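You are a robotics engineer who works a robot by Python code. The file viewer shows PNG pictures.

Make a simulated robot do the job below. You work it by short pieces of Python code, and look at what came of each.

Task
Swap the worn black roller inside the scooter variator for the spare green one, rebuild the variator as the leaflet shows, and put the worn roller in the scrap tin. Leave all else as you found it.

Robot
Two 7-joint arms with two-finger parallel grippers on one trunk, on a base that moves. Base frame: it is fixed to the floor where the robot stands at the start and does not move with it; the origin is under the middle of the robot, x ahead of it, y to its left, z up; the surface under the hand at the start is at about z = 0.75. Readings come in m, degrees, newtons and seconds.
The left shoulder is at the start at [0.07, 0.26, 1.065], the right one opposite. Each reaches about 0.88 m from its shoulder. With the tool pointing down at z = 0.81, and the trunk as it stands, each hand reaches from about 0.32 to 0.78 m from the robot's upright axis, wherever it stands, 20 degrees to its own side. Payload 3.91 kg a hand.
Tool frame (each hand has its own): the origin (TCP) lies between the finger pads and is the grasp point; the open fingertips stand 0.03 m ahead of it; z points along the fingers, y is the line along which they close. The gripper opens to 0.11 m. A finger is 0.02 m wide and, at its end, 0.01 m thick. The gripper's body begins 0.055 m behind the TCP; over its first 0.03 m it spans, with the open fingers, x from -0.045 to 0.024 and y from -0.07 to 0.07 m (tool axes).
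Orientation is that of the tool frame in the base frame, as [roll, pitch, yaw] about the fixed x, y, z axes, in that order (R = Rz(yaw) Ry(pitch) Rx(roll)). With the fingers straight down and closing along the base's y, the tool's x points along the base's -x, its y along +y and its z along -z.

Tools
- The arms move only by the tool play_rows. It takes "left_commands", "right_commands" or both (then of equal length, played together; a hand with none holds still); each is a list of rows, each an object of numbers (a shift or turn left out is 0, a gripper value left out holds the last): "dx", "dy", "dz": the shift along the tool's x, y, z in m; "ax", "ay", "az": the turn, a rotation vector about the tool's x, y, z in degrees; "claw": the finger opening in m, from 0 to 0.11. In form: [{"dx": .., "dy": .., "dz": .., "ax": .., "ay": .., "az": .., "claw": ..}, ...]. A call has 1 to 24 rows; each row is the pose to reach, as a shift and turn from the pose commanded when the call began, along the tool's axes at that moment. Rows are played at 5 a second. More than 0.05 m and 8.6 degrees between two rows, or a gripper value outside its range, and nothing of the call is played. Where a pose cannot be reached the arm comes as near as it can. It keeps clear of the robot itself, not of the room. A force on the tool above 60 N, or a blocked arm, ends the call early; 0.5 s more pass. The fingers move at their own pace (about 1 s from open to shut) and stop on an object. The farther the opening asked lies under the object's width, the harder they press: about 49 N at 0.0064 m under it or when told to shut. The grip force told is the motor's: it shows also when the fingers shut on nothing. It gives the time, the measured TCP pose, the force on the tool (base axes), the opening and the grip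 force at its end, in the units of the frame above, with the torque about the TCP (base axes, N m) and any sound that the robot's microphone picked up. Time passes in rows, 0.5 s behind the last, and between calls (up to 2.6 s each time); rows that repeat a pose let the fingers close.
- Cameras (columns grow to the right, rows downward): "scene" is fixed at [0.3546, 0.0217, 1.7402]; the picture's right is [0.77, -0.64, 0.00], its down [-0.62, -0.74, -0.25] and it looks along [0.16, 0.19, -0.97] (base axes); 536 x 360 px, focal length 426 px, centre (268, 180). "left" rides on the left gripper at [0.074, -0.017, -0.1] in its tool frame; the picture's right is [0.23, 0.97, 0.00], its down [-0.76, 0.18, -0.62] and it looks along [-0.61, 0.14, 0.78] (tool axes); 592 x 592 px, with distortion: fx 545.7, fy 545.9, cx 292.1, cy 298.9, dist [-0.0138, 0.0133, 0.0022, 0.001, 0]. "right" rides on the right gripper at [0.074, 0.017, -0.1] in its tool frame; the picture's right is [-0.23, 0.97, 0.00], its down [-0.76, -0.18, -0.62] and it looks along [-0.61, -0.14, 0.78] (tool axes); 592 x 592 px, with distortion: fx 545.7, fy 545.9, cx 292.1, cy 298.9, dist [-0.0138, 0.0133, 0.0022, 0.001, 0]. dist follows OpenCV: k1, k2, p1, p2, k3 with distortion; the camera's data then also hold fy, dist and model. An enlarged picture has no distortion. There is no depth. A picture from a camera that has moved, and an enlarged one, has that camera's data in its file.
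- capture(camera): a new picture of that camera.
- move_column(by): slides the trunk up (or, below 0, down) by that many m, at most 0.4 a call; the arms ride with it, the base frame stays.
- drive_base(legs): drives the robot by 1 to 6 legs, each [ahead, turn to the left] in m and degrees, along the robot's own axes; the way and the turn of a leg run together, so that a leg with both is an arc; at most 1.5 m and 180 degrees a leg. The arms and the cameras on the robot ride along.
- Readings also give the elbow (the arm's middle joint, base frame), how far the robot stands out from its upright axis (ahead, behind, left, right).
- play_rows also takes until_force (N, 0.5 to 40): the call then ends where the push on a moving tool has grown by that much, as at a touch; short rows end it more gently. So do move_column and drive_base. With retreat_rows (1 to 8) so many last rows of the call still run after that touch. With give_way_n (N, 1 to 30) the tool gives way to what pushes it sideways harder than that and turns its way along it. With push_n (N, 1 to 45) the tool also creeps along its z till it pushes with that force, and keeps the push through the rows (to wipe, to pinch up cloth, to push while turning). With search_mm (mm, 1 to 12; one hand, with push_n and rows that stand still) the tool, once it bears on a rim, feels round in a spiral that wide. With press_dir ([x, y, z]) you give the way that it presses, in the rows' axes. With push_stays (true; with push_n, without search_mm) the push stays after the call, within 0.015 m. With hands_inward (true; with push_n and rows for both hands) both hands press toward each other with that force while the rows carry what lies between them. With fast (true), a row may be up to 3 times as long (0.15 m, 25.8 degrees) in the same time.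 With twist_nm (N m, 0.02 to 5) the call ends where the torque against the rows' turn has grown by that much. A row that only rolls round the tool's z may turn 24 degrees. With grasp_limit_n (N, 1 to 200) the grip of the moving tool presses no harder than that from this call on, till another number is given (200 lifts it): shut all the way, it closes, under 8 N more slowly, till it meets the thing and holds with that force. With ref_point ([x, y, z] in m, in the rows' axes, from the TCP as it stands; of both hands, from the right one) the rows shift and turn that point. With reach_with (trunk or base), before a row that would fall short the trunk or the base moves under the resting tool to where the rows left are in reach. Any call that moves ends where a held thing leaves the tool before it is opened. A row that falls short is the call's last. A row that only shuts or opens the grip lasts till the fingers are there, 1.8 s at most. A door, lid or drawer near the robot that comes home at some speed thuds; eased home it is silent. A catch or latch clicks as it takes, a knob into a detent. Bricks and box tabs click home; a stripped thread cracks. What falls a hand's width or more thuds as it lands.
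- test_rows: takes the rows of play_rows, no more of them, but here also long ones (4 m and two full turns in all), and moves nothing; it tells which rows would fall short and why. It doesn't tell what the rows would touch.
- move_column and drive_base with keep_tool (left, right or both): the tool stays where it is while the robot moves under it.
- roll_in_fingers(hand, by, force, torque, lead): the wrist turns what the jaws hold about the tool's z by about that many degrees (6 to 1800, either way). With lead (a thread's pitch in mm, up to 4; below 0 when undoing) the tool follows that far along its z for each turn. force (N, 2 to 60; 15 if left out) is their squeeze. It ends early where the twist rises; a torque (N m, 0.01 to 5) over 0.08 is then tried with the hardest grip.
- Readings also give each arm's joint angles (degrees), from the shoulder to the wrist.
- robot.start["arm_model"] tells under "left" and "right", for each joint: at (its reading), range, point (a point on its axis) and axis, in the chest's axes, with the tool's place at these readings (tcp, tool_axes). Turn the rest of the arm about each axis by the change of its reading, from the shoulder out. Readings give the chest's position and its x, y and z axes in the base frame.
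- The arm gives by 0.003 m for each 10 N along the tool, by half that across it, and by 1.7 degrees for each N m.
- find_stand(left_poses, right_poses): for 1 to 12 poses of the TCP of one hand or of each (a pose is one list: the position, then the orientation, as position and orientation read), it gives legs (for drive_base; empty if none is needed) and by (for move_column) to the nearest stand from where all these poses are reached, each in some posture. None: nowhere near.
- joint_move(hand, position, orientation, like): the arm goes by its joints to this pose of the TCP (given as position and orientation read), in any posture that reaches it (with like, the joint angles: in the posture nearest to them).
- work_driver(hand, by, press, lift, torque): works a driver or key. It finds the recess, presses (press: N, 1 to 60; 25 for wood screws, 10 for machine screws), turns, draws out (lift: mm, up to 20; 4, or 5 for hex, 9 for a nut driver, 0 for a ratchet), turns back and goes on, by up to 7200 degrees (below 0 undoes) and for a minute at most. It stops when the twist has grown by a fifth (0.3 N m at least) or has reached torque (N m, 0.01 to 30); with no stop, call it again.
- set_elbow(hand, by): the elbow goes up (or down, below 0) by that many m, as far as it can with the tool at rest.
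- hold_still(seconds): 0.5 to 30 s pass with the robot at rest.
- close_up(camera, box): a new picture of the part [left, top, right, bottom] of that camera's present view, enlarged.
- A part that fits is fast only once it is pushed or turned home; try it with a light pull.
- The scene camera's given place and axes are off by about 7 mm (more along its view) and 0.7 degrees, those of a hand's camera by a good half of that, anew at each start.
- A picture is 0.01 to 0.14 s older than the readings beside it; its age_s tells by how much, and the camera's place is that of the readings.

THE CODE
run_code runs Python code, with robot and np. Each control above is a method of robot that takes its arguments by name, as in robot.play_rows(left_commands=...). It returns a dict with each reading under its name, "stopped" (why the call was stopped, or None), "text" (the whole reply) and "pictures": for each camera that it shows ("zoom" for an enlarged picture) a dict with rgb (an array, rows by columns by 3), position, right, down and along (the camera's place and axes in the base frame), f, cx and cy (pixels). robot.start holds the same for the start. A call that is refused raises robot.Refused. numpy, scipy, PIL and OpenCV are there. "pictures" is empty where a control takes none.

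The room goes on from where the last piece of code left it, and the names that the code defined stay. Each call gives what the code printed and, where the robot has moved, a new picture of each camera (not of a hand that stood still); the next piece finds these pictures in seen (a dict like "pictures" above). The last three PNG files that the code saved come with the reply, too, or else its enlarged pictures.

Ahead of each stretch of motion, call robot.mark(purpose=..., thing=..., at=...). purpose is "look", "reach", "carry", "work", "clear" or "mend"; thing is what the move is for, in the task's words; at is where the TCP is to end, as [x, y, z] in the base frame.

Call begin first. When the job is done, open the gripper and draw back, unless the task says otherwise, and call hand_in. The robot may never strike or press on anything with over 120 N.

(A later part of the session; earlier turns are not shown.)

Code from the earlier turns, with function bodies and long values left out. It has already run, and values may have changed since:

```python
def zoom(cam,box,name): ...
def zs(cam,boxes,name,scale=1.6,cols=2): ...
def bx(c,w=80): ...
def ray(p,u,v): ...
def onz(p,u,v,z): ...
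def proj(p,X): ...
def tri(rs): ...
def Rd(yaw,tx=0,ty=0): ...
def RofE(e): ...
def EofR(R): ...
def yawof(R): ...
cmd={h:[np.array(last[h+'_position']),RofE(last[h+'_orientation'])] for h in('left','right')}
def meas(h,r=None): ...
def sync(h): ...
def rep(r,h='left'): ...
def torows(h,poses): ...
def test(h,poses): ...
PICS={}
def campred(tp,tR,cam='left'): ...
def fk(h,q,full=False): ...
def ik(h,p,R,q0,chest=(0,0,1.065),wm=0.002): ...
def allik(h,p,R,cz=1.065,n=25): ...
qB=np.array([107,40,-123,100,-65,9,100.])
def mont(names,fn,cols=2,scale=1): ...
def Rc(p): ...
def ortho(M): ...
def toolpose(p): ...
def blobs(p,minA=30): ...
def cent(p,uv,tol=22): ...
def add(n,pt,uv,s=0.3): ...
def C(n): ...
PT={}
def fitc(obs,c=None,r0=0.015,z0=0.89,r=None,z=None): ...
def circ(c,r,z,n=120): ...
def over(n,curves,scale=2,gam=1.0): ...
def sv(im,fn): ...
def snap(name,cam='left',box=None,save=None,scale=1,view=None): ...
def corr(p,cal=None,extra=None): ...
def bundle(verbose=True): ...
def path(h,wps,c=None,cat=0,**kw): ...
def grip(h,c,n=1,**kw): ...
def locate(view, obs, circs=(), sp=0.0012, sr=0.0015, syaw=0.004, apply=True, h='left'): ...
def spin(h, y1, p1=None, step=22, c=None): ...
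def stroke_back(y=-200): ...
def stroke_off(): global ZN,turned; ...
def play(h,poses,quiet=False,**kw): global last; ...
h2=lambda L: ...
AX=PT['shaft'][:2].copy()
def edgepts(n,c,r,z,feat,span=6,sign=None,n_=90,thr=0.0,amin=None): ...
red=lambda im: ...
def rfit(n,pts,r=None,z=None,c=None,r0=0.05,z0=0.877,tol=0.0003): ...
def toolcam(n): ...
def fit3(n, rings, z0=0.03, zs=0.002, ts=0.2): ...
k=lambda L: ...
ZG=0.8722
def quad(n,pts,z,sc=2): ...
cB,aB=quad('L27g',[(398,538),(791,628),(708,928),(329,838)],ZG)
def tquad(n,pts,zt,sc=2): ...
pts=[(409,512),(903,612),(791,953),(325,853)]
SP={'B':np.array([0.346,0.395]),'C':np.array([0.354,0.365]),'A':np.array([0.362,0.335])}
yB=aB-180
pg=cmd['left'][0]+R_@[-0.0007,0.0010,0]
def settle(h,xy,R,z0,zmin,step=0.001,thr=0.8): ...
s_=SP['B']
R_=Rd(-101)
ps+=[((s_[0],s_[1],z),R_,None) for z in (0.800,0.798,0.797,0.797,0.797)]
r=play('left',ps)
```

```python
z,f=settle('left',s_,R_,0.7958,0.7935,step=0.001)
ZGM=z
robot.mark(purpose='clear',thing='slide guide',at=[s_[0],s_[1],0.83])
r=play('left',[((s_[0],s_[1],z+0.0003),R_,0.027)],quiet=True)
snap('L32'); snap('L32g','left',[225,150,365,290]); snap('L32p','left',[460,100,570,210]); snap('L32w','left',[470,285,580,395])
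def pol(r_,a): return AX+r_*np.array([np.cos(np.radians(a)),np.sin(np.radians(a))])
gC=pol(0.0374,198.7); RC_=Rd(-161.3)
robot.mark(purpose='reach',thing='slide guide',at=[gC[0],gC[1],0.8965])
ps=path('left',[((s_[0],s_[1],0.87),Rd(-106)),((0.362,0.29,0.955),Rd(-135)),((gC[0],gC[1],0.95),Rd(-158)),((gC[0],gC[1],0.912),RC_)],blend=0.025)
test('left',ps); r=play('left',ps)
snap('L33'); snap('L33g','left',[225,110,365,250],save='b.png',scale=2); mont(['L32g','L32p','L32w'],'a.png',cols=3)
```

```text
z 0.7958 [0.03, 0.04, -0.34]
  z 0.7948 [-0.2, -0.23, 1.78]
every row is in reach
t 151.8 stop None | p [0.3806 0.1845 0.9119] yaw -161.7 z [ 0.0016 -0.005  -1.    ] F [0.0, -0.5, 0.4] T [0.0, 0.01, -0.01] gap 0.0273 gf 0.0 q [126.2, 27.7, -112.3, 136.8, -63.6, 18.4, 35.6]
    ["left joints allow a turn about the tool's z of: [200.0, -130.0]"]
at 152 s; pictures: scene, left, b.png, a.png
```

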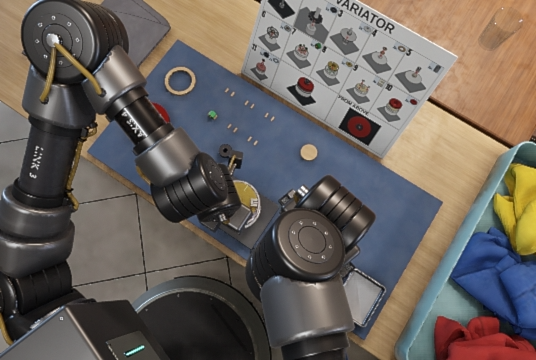

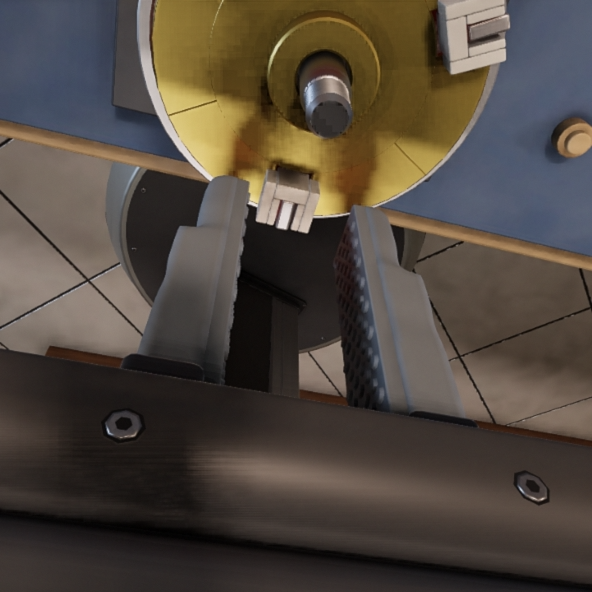

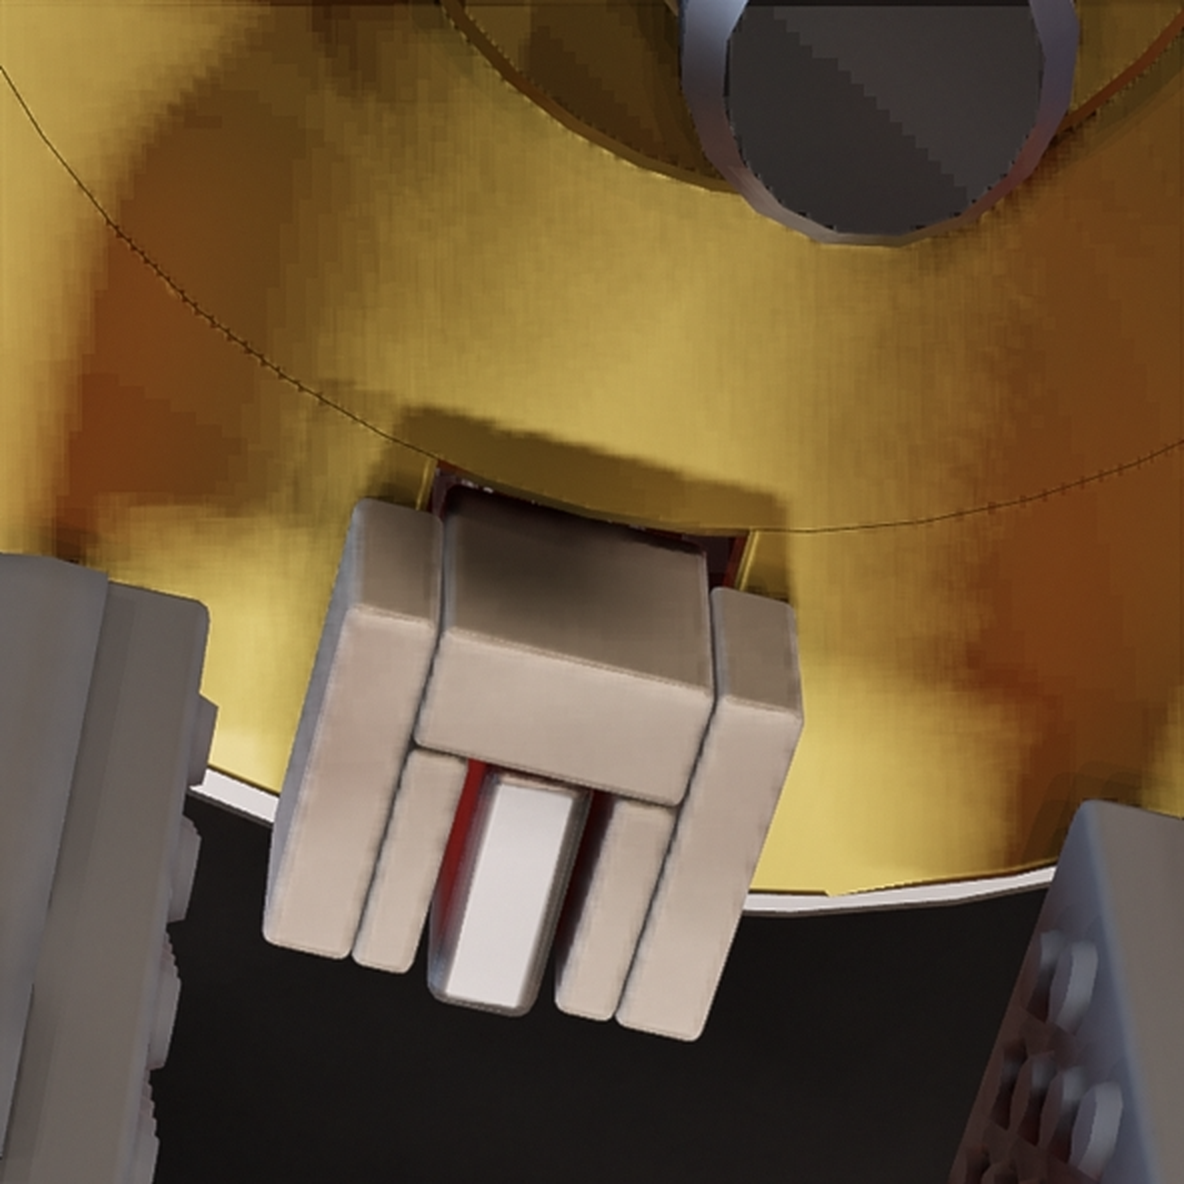

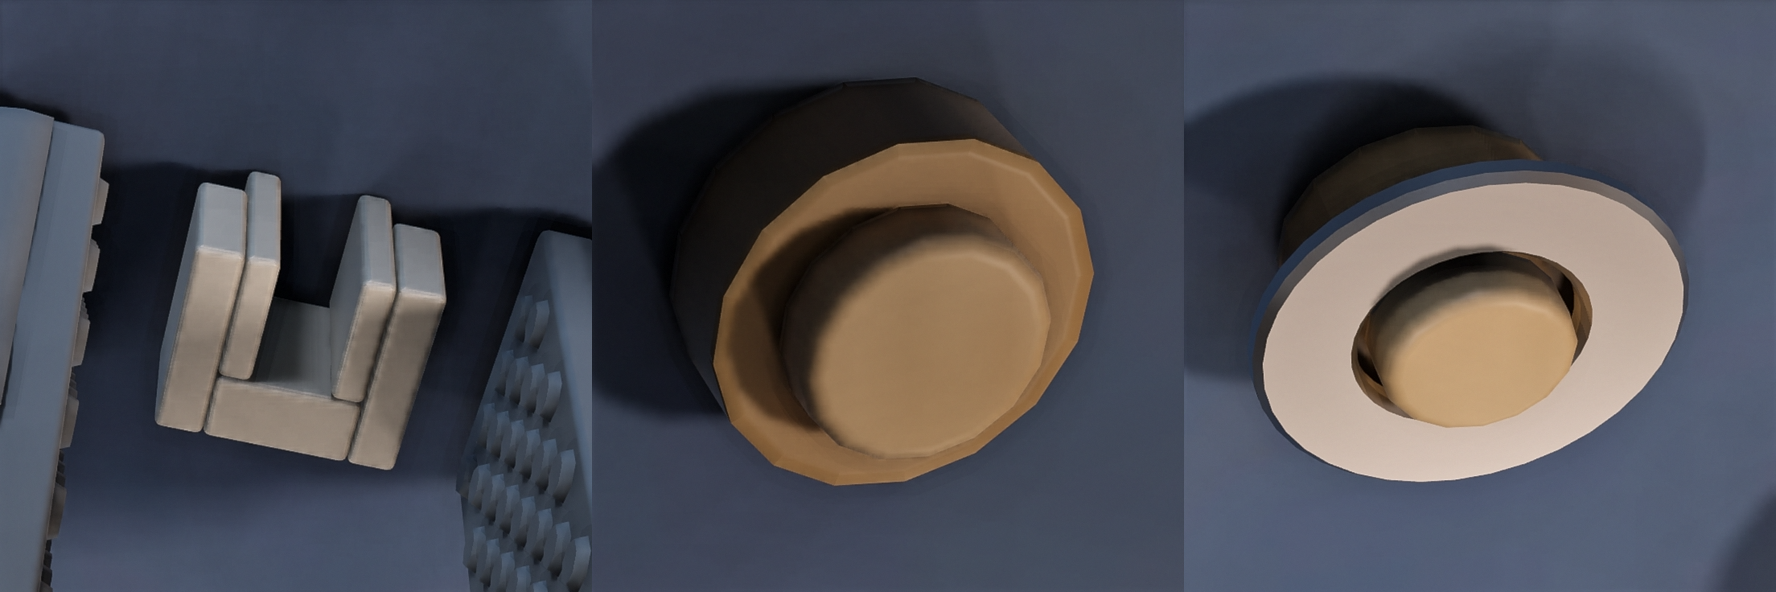

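```python
pts=[(343,606),(805,712),(704,1044),(262,942)]
for zt in(0.039,0.040,0.041): tquad('L33g',pts,zt)
snap('L33s','left',[270,10,400,140]); snap('L33a','left',[420,0,520,100]); snap('L33p','left',[492,90,592,190])
c=tquad('L33g',pts,0.0400)
print(cent(PICS['L33s'],(270,490),12),proj(C('L33s'),PT['shaft']),proj(C('L33p'),PT['peg3']))
mont(['L33s','L33a','L33p'],'a.png',cols=3)
```

```text
L33g zt 0.039 c mm [-0.31 -1.85] len 13.39 wid 16.17 ang 0.5 1.0
L33g zt 0.04 c mm [-0.83 -1.73] len 13.48 wid 16.28 ang 0.5 1.0
L33g zt 0.041 c mm [-1.36 -1.62] len 13.58 wid 16.39 ang 0.5 1.0
L33g zt 0.04 c mm [-0.83 -1.73] len 13.48 wid 16.28 ang 0.5 1.0
(array([272.165 , 497.3721]), 22746) [[299.547  504.7007]] [[529.2172 320.6618]]
at 152 s; pictures: a.png
```

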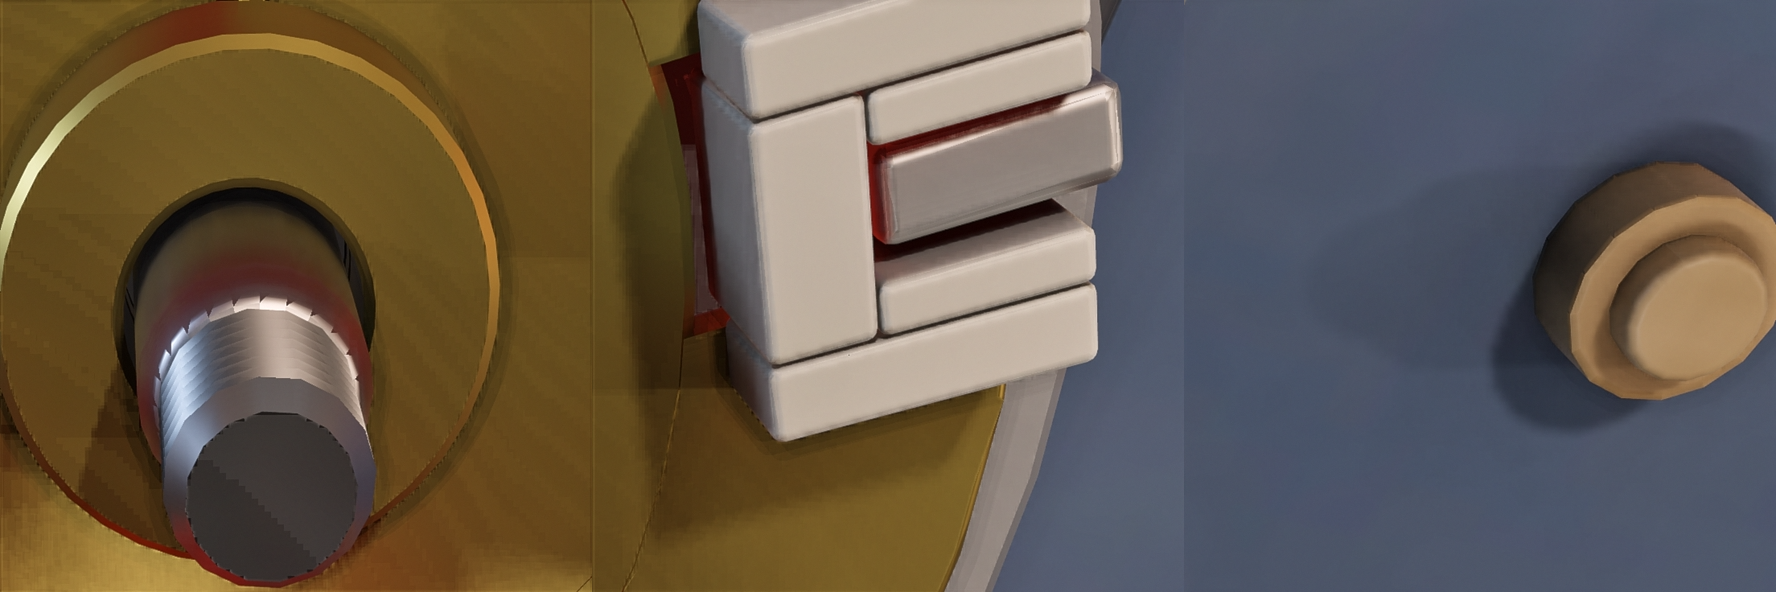

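```python
x=locate('L33',[('L33s',PT['shaft'],(272.2,497.4)),('L33p',PT['peg3'],(511,313))],sp=0.001,sr=0.002,apply=False)
quad('L33g',[pts[3],pts[2],pts[1],pts[0]],ZG)
R_=Rd(-162.0); pg=cmd['left'][0]+cmd['left'][1]@[-0.0007,-0.0016,0]; pg[2]=0.8965
r=play('left',path('left',[(pg,R_)],v=0.008))
snap('L34'); snap('L34g','left',[225,150,365,290],save='a.png',scale=2)
```

```text
locate L33 [ 0.51 -1.1   0.51 -0.85 -0.1  -1.11] sd [0.2  0.23 0.7  1.45 1.82 2.17] cost 1.0 -> [0.3797 0.1848 0.9125]
L33g c [0.3782 0.186 ] len 13.5 wid 16.3 ang -161.8 -162.4 polar r 38.3 a -162.0
t 153.0 stop None | p [0.3789 0.186  0.8959] yaw -162.1 z [ 0.0033 -0.0044 -1.    ] F [-0.1, -0.1, 0.0] T [-0.02, -0.01, 0.01] gap 0.0273 gf 0.0 q [124.0, 27.6, -113.1, 137.6, -63.6, 15.4, 35.5]
    ["left joints allow a turn about the tool's z of: [200.0, -130.0]"]
at 153 s; pictures: scene, left, a.png
```

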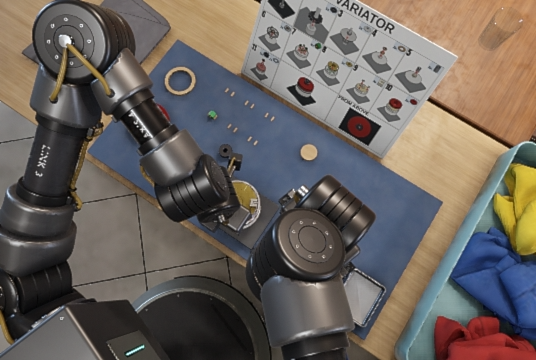

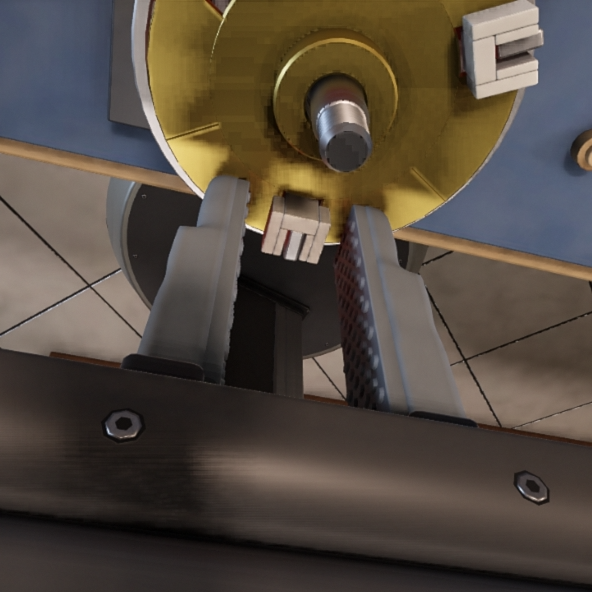

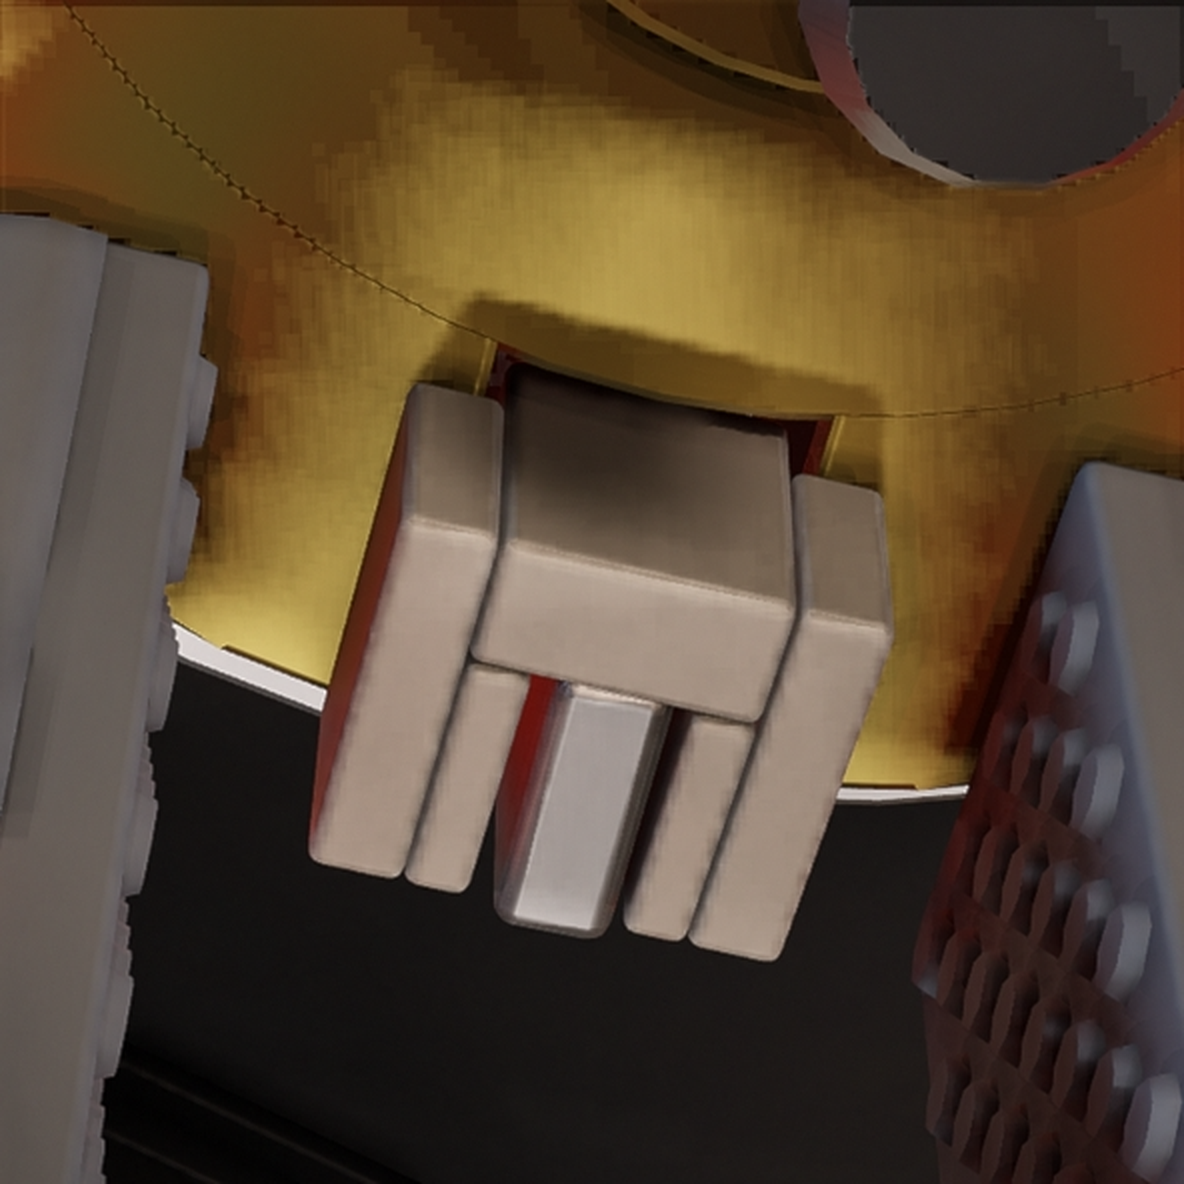

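```python
c=tquad('L34g',[(400,520),(895,628),(778,965),(308,860)],0.0247)
pg=cmd['left'][0]+R_@[c[0]*0.6,c[1]*0.7,0]
r=play('left',[(pg,R_,0.0135)]*3); print(r['left_mean force'])
assert r['left_grip_force']>8
snap('L35'); snap('L35g','left',[225,150,365,290])
s_=SP['C']; robot.mark(purpose='carry',thing='slide guide',at=[s_[0],s_[1],0.795])
ps=[(pg+[0,0,d],R_,None) for d in (0.002,0.006,0.012,0.02)]
c0=cmd['left'][0].copy(); cmd['left'][0]=pg+[0,0,0.02]; Rm=Rd(-101)
ps+=path('left',[(pg+[0,0,0.05],Rd(-158)),((0.358,0.28,0.94),Rd(-130)),((s_[0],s_[1],0.87),Rd(-104)),((s_[0],s_[1],0.801),Rm)],blend=0.02); cmd['left'][0]=c0
ps+=[((s_[0],s_[1],z),Rm,None) for z in (0.798,0.796,0.795,0.795,0.795)]
print(len(ps)); test('left',ps)
r=play('left',ps); print(r['left_mean force'])
snap('L36g','left',[225,150,365,290]); mont(['L35g','L36g'],'a.png')
```

```text
L34g zt 0.0247 c mm [-1.28  0.74] len 13.20 wid 16.13 ang 1.2 0.9
t 154.2 stop None | p [0.3784 0.1855 0.8959] yaw -162.1 z [ 0.0033 -0.0044 -1.    ] F [0.0, 0.7, -0.7] T [0.04, 0.0, -0.01] gap 0.0154 gf 9.9 q [124.0, 27.5, -113.0, 137.7, -63.6, 15.4, 35.7]
    ["left joints allow a turn about the tool's z of: [200.0, -130.0]"]
[0.08, -0.09, 0.8]
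22
every row is in reach
t 158.7 stop None | p [0.355  0.3656 0.7952] yaw -101.5 z [ 0.0017 -0.0003 -1.    ] F [0.0, 0.0, -0.1] T [0.01, 0.0, -0.02] gap 0.0154 gf 9.8 q [117.1, 57.9, -129.5, 138.5, -69.0, -2.5, 63.7]
    ["left joints allow a turn about the tool's z of: [230.0, -100.0]"]
[-0.06, -0.35, -0.04]
at 159 s; pictures: scene, left, a.png
```

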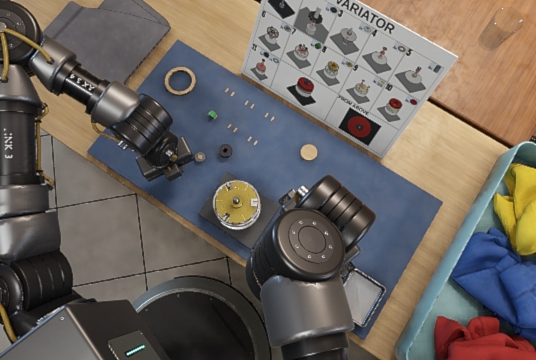

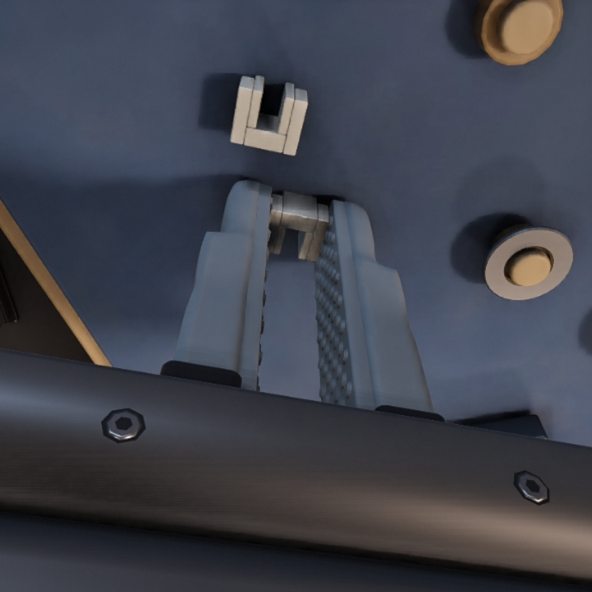

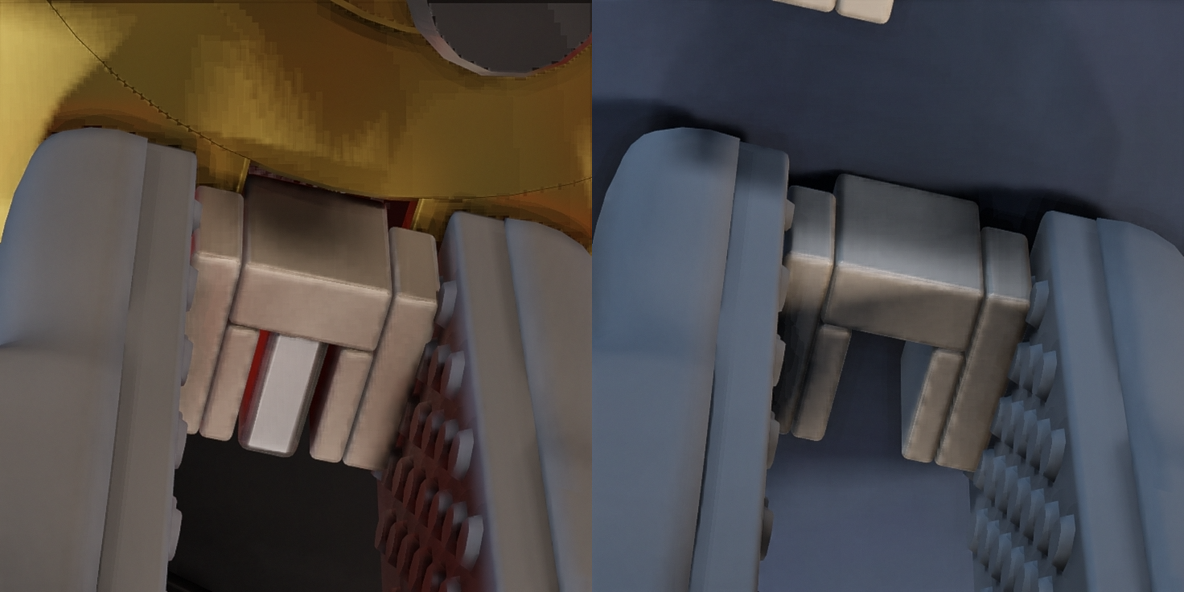

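```python
z,f=settle('left',s_,Rm,0.794,0.792,step=0.001)
ZC_=z
robot.mark(purpose='clear',thing='slide guide',at=[s_[0],s_[1],0.83])
r=play('left',[((s_[0],s_[1],z+0.0003),Rm,0.027)],quiet=True)
snap('L37'); snap('L37g','left',[225,150,365,290])
q=C('L33a'); P=np.array([onz(q,u,v,ZG) for u,v in[(153,36),(183,443),(509,358)]])[:,:2]
gA=(P[0]+P[2])/2; d=P[2]-P[1]; aA=np.degrees(np.arctan2(d[1],d[0])); print(gA,aA,np.hypot(*(gA-AX)),np.degrees(np.arctan2(*(gA-AX)[::-1])))
RA_=Rd(-41.5); gA2=gA-[0.0006,-0.0008]
robot.mark(purpose='reach',thing='slide guide',at=[gA[0],gA[1],0.8965])
ps=path('left',[((s_[0],s_[1],0.87),Rd(-97)),((0.385,0.29,0.955),Rd(-70)),((gA2[0],gA2[1],0.955),Rd(-45)),((gA2[0],gA2[1],0.906),RA_)],blend=0.022)
print(np.array([p[0] for p in ps])); test('left',ps); r=play('left',ps)
snap('L38'); snap('L38g','left',[225,125,365,265],save='b.png',scale=2)
```

```text
z 0.794 [-0.04, 0.31, 3.01]
[0.4429 0.1723] -43.20970885683695 0.03815675638089762 -42.147324194626506
[[0.354  0.365  0.8024]
 [0.354  0.365  0.8267]
 [0.3543 0.3642 0.8586]
 [0.359  0.353  0.8836]
 [0.3664 0.3349 0.9041]
 [0.3739 0.3169 0.9246]
 [0.3815 0.2986 0.9448]
 [0.3924 0.275  0.9548]
 [0.4066 0.246  0.955 ]
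 [0.4208 0.2169 0.955 ]
 [0.4349 0.1881 0.9546]
 [0.4421 0.1734 0.9384]
 [0.4423 0.1731 0.9142]
 [0.4423 0.1731 0.906 ]]
every row is in reach
t 163.3 stop None | p [0.4425 0.1718 0.9074] yaw -41.7 z [-0.0001  0.0025 -1.    ] F [-0.1, -0.5, 0.9] T [0.02, 0.0, 0.0] gap 0.0276 gf 0.1 q [124.0, 24.1, -115.7, 122.5, -64.6, 20.2, 144.2]
    ["left joints allow a turn about the tool's z of: [320.0, -30.0]"]
at 163 s; pictures: scene, left, b.png
```

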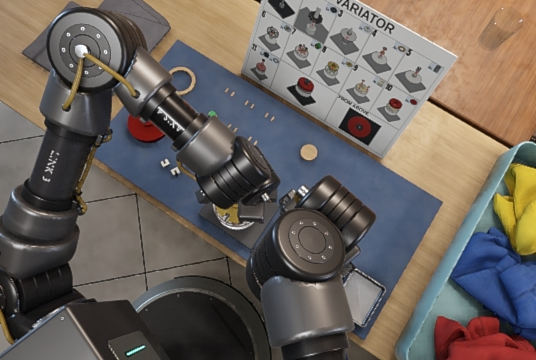

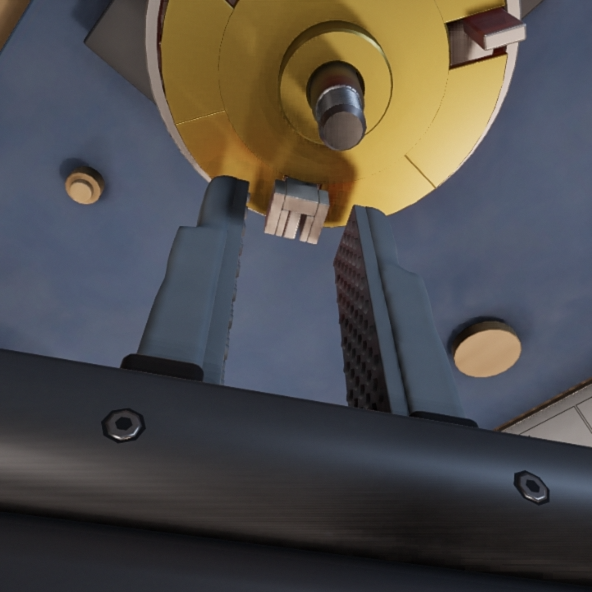

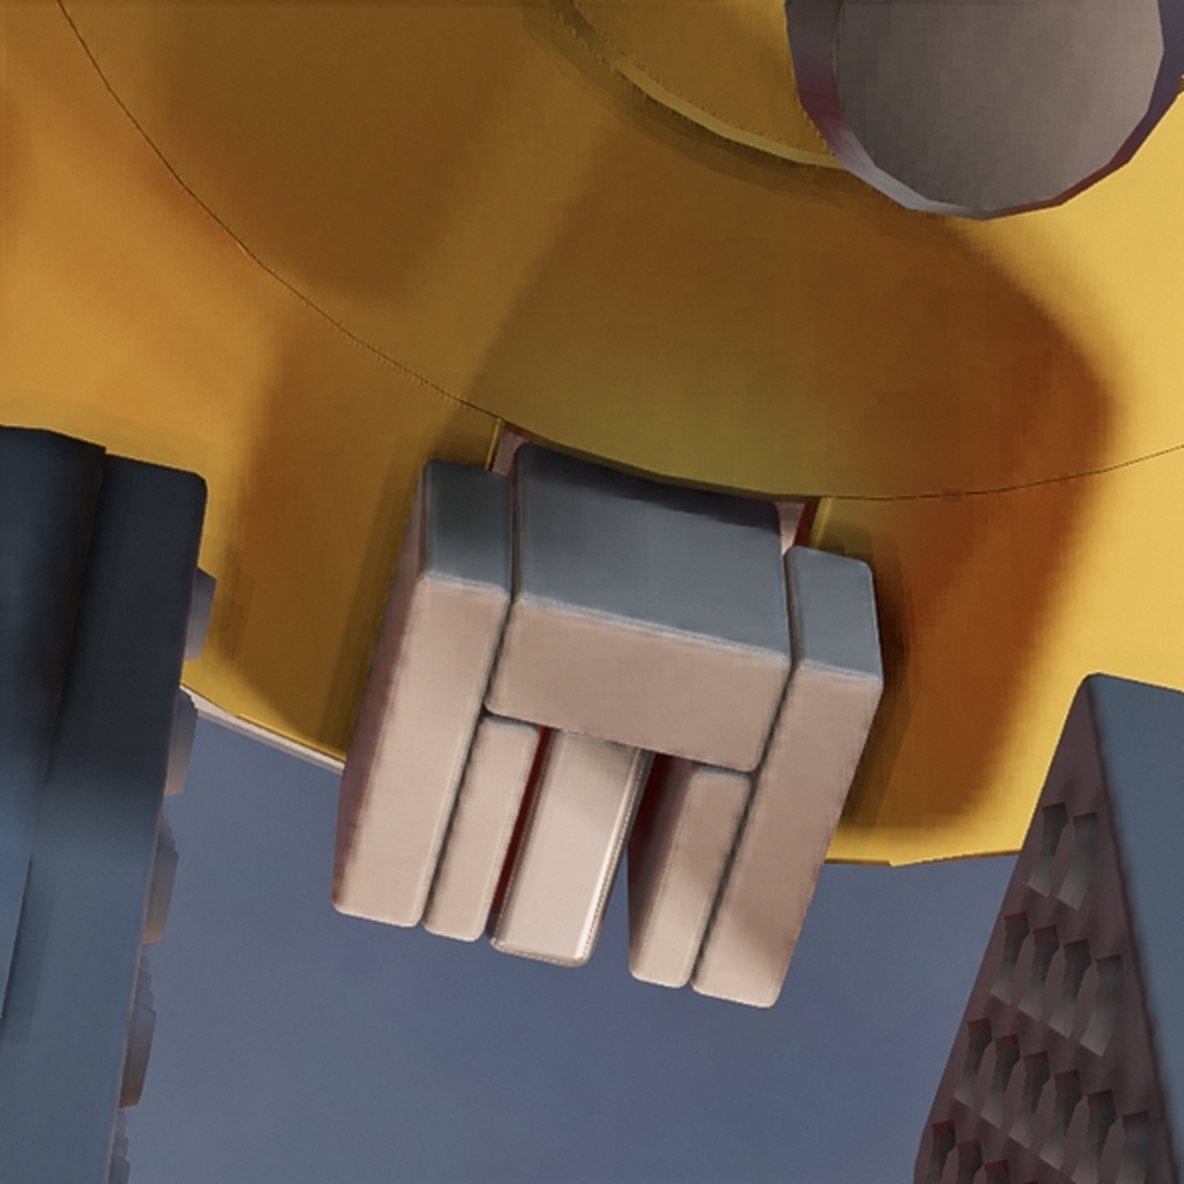

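```python
pts=[(421,577),(885,680),(778,1010),(330,910)]
c=tquad('L38g',pts,0.0345)
snap('L38s','left',[280,20,410,150]); snap('L38n','left',[430,0,550,120]); snap('L38d','left',[435,300,535,400]); snap('L38p','left',[35,135,135,235])
R_=Rd(-42.2); pg=cmd['left'][0]+cmd['left'][1]@[c[0]*0.9,c[1]*0.8,0]; pg[2]=0.8963
r=play('left',path('left',[(pg,R_)],v=0.006))
snap('L39'); snap('L39g','left',[225,150,365,290],save='a.png',scale=2)
```

```text
L38g zt 0.0345 c mm [-0.85  0.94] len 13.25 wid 16.01 ang 1.0 0.7
t 164.4 stop None | p [0.4442 0.1712 0.8968] yaw -42.3 z [ 0.0025  0.0001 -1.    ] F [0.2, 0.3, 0.7] T [0.0, -0.04, -0.02] gap 0.0276 gf 0.0 q [122.7, 23.8, -116.2, 122.2, -64.3, 18.8, 143.5]
    ["left joints allow a turn about the tool's z of: [320.0, -30.0]"]
at 164 s; pictures: scene, left, a.png
```

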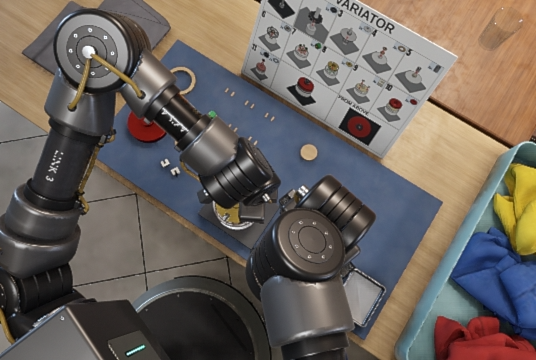

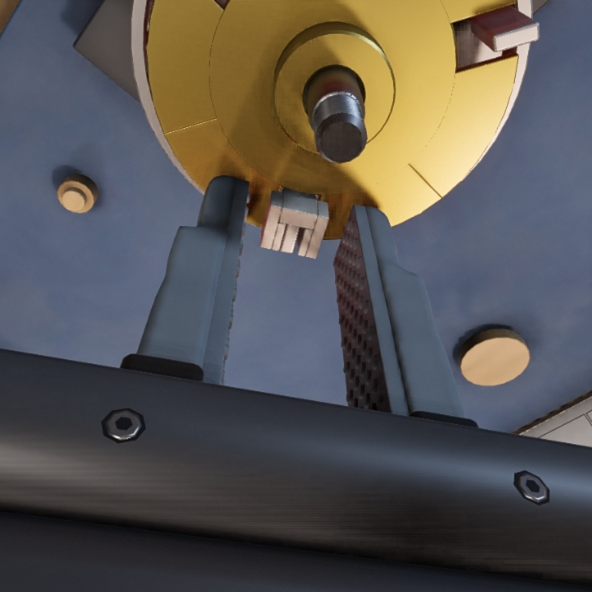

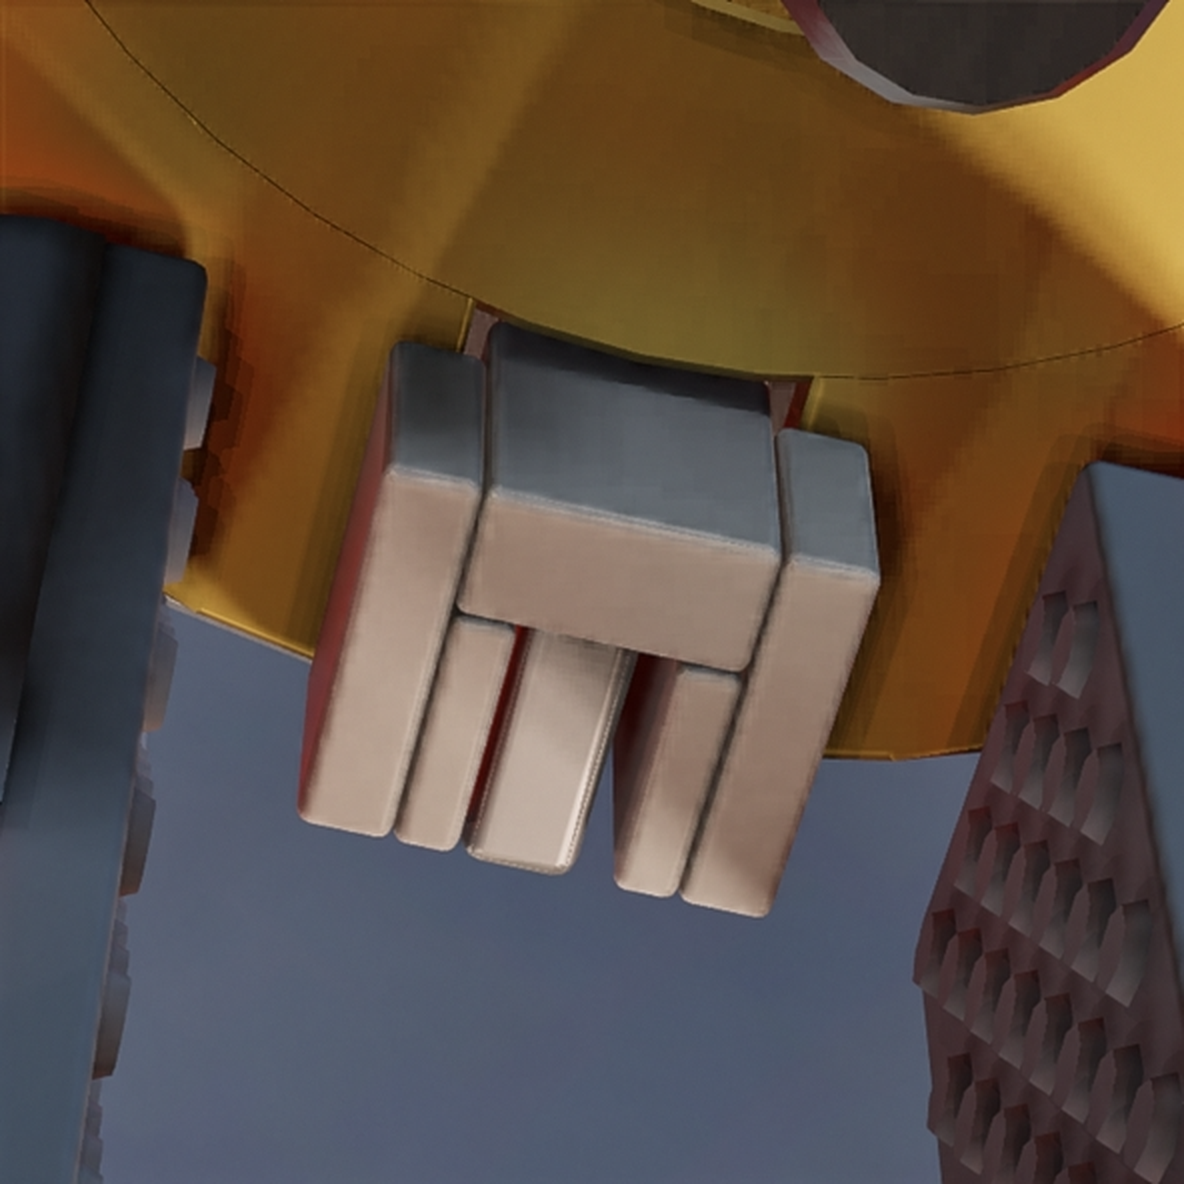

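```python
c=tquad('L39g',[(386,472),(881,577),(768,920),(297,818)],0.0247)
r=play('left',[(pg,R_,0.0135)]*3); print(r['left_mean force'])
assert r['left_grip_force']>8
snap('L40'); snap('L40g','left',[225,150,365,290]); PGA=pg.copy()
s_=SP['A']; robot.mark(purpose='carry',thing='slide guide',at=[s_[0],s_[1],0.795])
ps=[(pg+[0,0,d],R_,None) for d in (0.002,0.006,0.012,0.02)]
c0=cmd['left'][0].copy(); cmd['left'][0]=pg+[0,0,0.02]; Rm=Rd(-101)
ps+=path('left',[(pg+[0,0,0.062],Rd(-46)),((0.388,0.275,0.955),Rd(-76)),((s_[0],s_[1],0.89),Rd(-98)),((s_[0],s_[1],0.801),Rm)],blend=0.02); cmd['left'][0]=c0
ps+=[((s_[0],s_[1],z),Rm,None) for z in (0.7975,0.795,0.7943,0.7943,0.7943)]
print(len(ps)); test('left',ps)
r=play('left',ps); print(r['left_mean force'])
snap('L41g','left',[225,150,365,290]); mont(['L40g','L41g'],'a.png')
snap('S41z','scene',bx((236,203),80),save='b.png',scale=2.5)
```

```text
L39g zt 0.0247 c mm [ 0.32 -0.06] len 13.21 wid 15.99 ang 0.6 0.4
t 165.4 stop None | p [0.4444 0.1713 0.8966] yaw -42.3 z [ 0.0025  0.0001 -1.    ] F [0.2, 0.0, -0.4] T [0.01, 0.0, -0.02] gap 0.0154 gf 10.2 q [122.6, 23.9, -116.2, 122.2, -64.3, 18.8, 143.4]
    ["left joints allow a turn about the tool's z of: [320.0, -30.0]"]
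[0.42, 0.0, 0.13]
23
every row is in reach
t 170.1 stop None | p [0.3639 0.3345 0.7958] yaw -101.4 z [-0.0014  0.0021 -1.    ] F [-0.5, 0.7, 4.9] T [0.02, -0.04, 0.02] gap 0.0154 gf 9.8 q [114.9, 51.5, -127.9, 138.4, -67.0, -2.9, 69.9]
    ["left joints allow a turn about the tool's z of: [240.0, -100.0]"]
[-0.03, 1.26, 5.18]
at 170 s; pictures: scene, left, a.png, b.png
```

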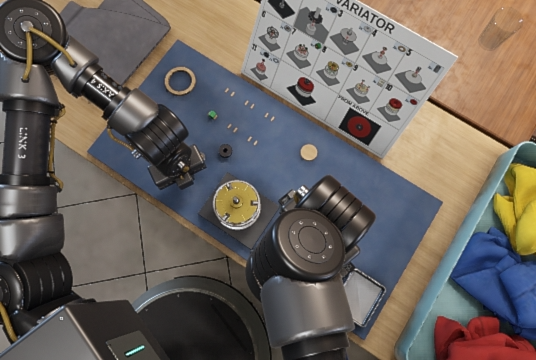

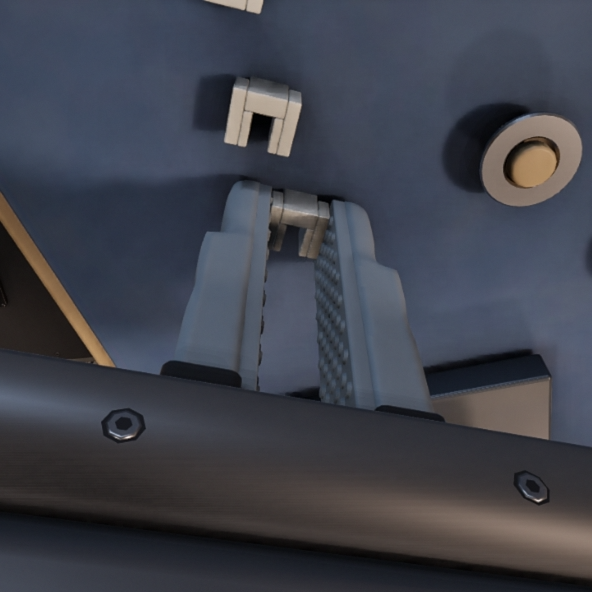

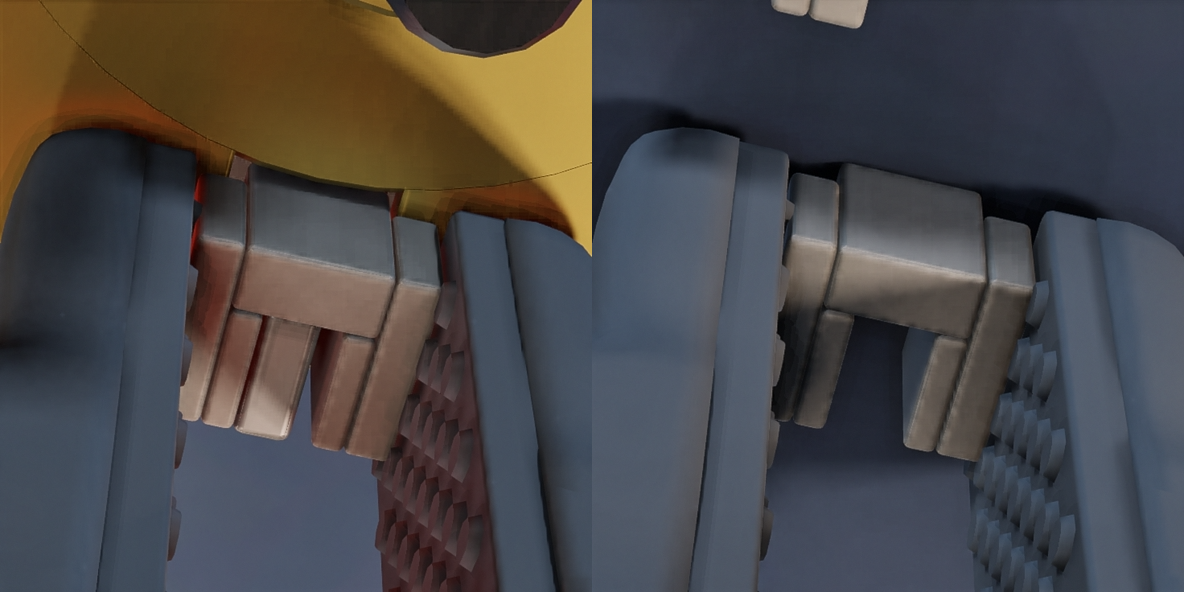

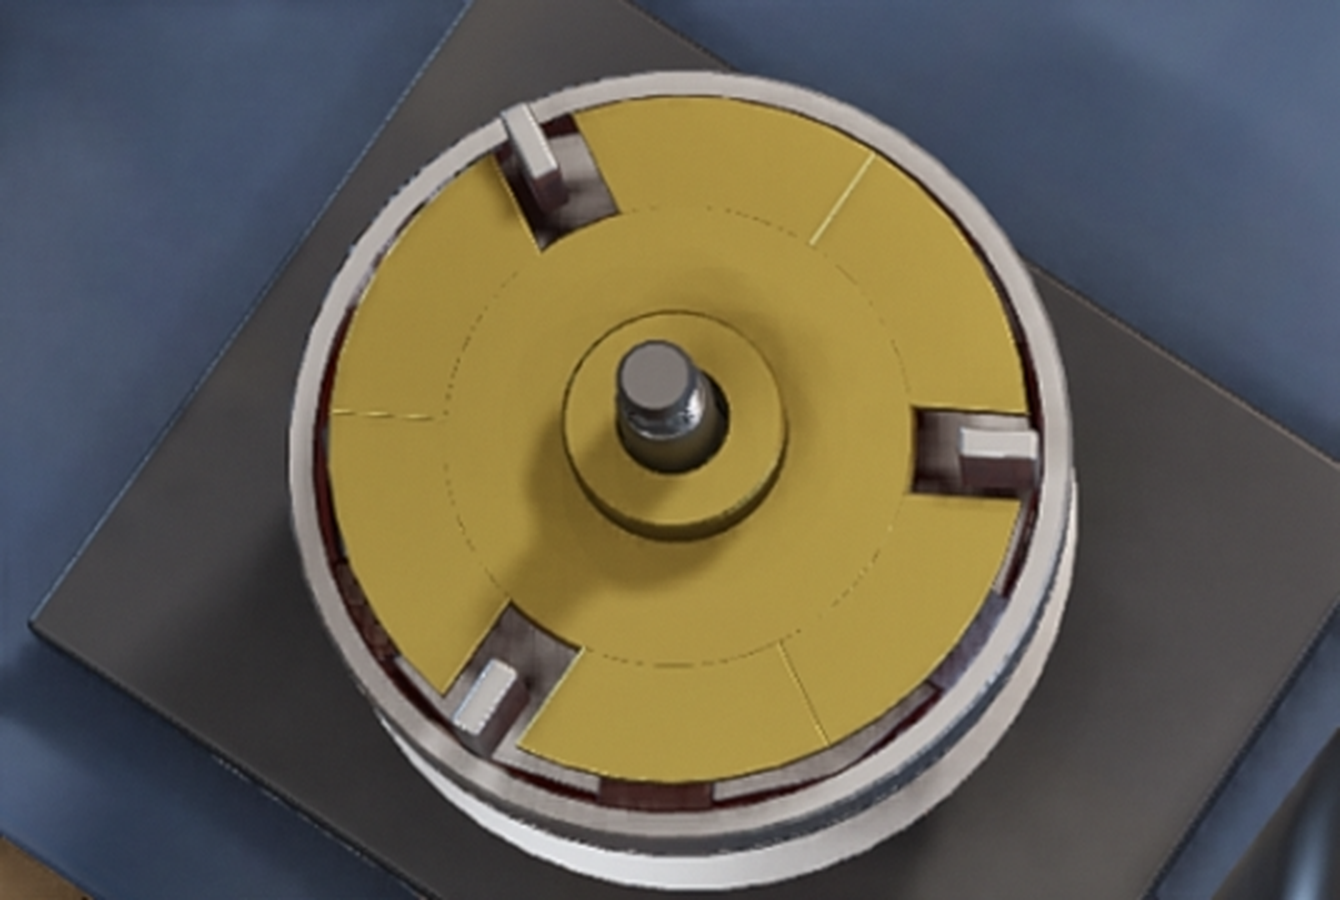

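```python
robot.mark(purpose='clear',thing='slide guide',at=[s_[0],s_[1],0.83])
r=play('left',[((s_[0],s_[1],0.7955),Rm,0.027)],quiet=True)
snap('L42'); snap('L42g','left',[225,150,365,290])
robot.mark(purpose='reach',thing='ramp plate',at=[AX[0],AX[1],0.8975])
RP=Rd(-101.5); t=AX-[0.0005,-0.0006]
ps=path('left',[((s_[0],s_[1],0.885),Rm),((0.385,0.275,0.955),RP),((t[0],t[1],0.955),RP),((t[0],t[1],0.8972),RP)],blend=0.022,c=0.038,cat=0.4)
r=play('left',ps)
snap('L43'); snap('L43h','left',[205,150,375,320]); snap('L43n','left',[250,10,380,140]); 
sv(over('L43h',[circ(AX,0.0136,0.8751),circ(AX,0.004,0.9019,30)]),'a.png')
q=C('S0'); a=onz(q,243,73,0.768); b=onz(q,382,158,0.768); print(a,b)
u=(b-a)/np.linalg.norm(b-a); o,d=ray(q,458,55); T=o+d*((b-o)@u)/(d@u); print('top right',T)
nn=np.array([-u[1],u[0],0]); print('disc to foot',(b-PT['disc'])@nn,'lean',(T-b)@nn,T[2]-b[2])
```

```text
t 173.7 stop None | p [0.4149 0.1993 0.8983] yaw -101.8 z [-0.  0. -1.] F [-0.4, -0.4, -0.5] T [-0.01, 0.0, 0.0] gap 0.0381 gf 0.1 q [125.2, 28.6, -117.2, 130.1, -63.5, 17.7, 86.5]
    ["left joints allow a turn about the tool's z of: [250.0, -80.0]"]
[0.6379 0.4687 0.768 ] [0.7582 0.0838 0.768 ]
top right [0.8843 0.1232 1.0457]
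disc to foot 0.08497049697367938 lean 0.13203974762457035 0.27774183736326763
at 174 s; pictures: scene, left, a.png
```

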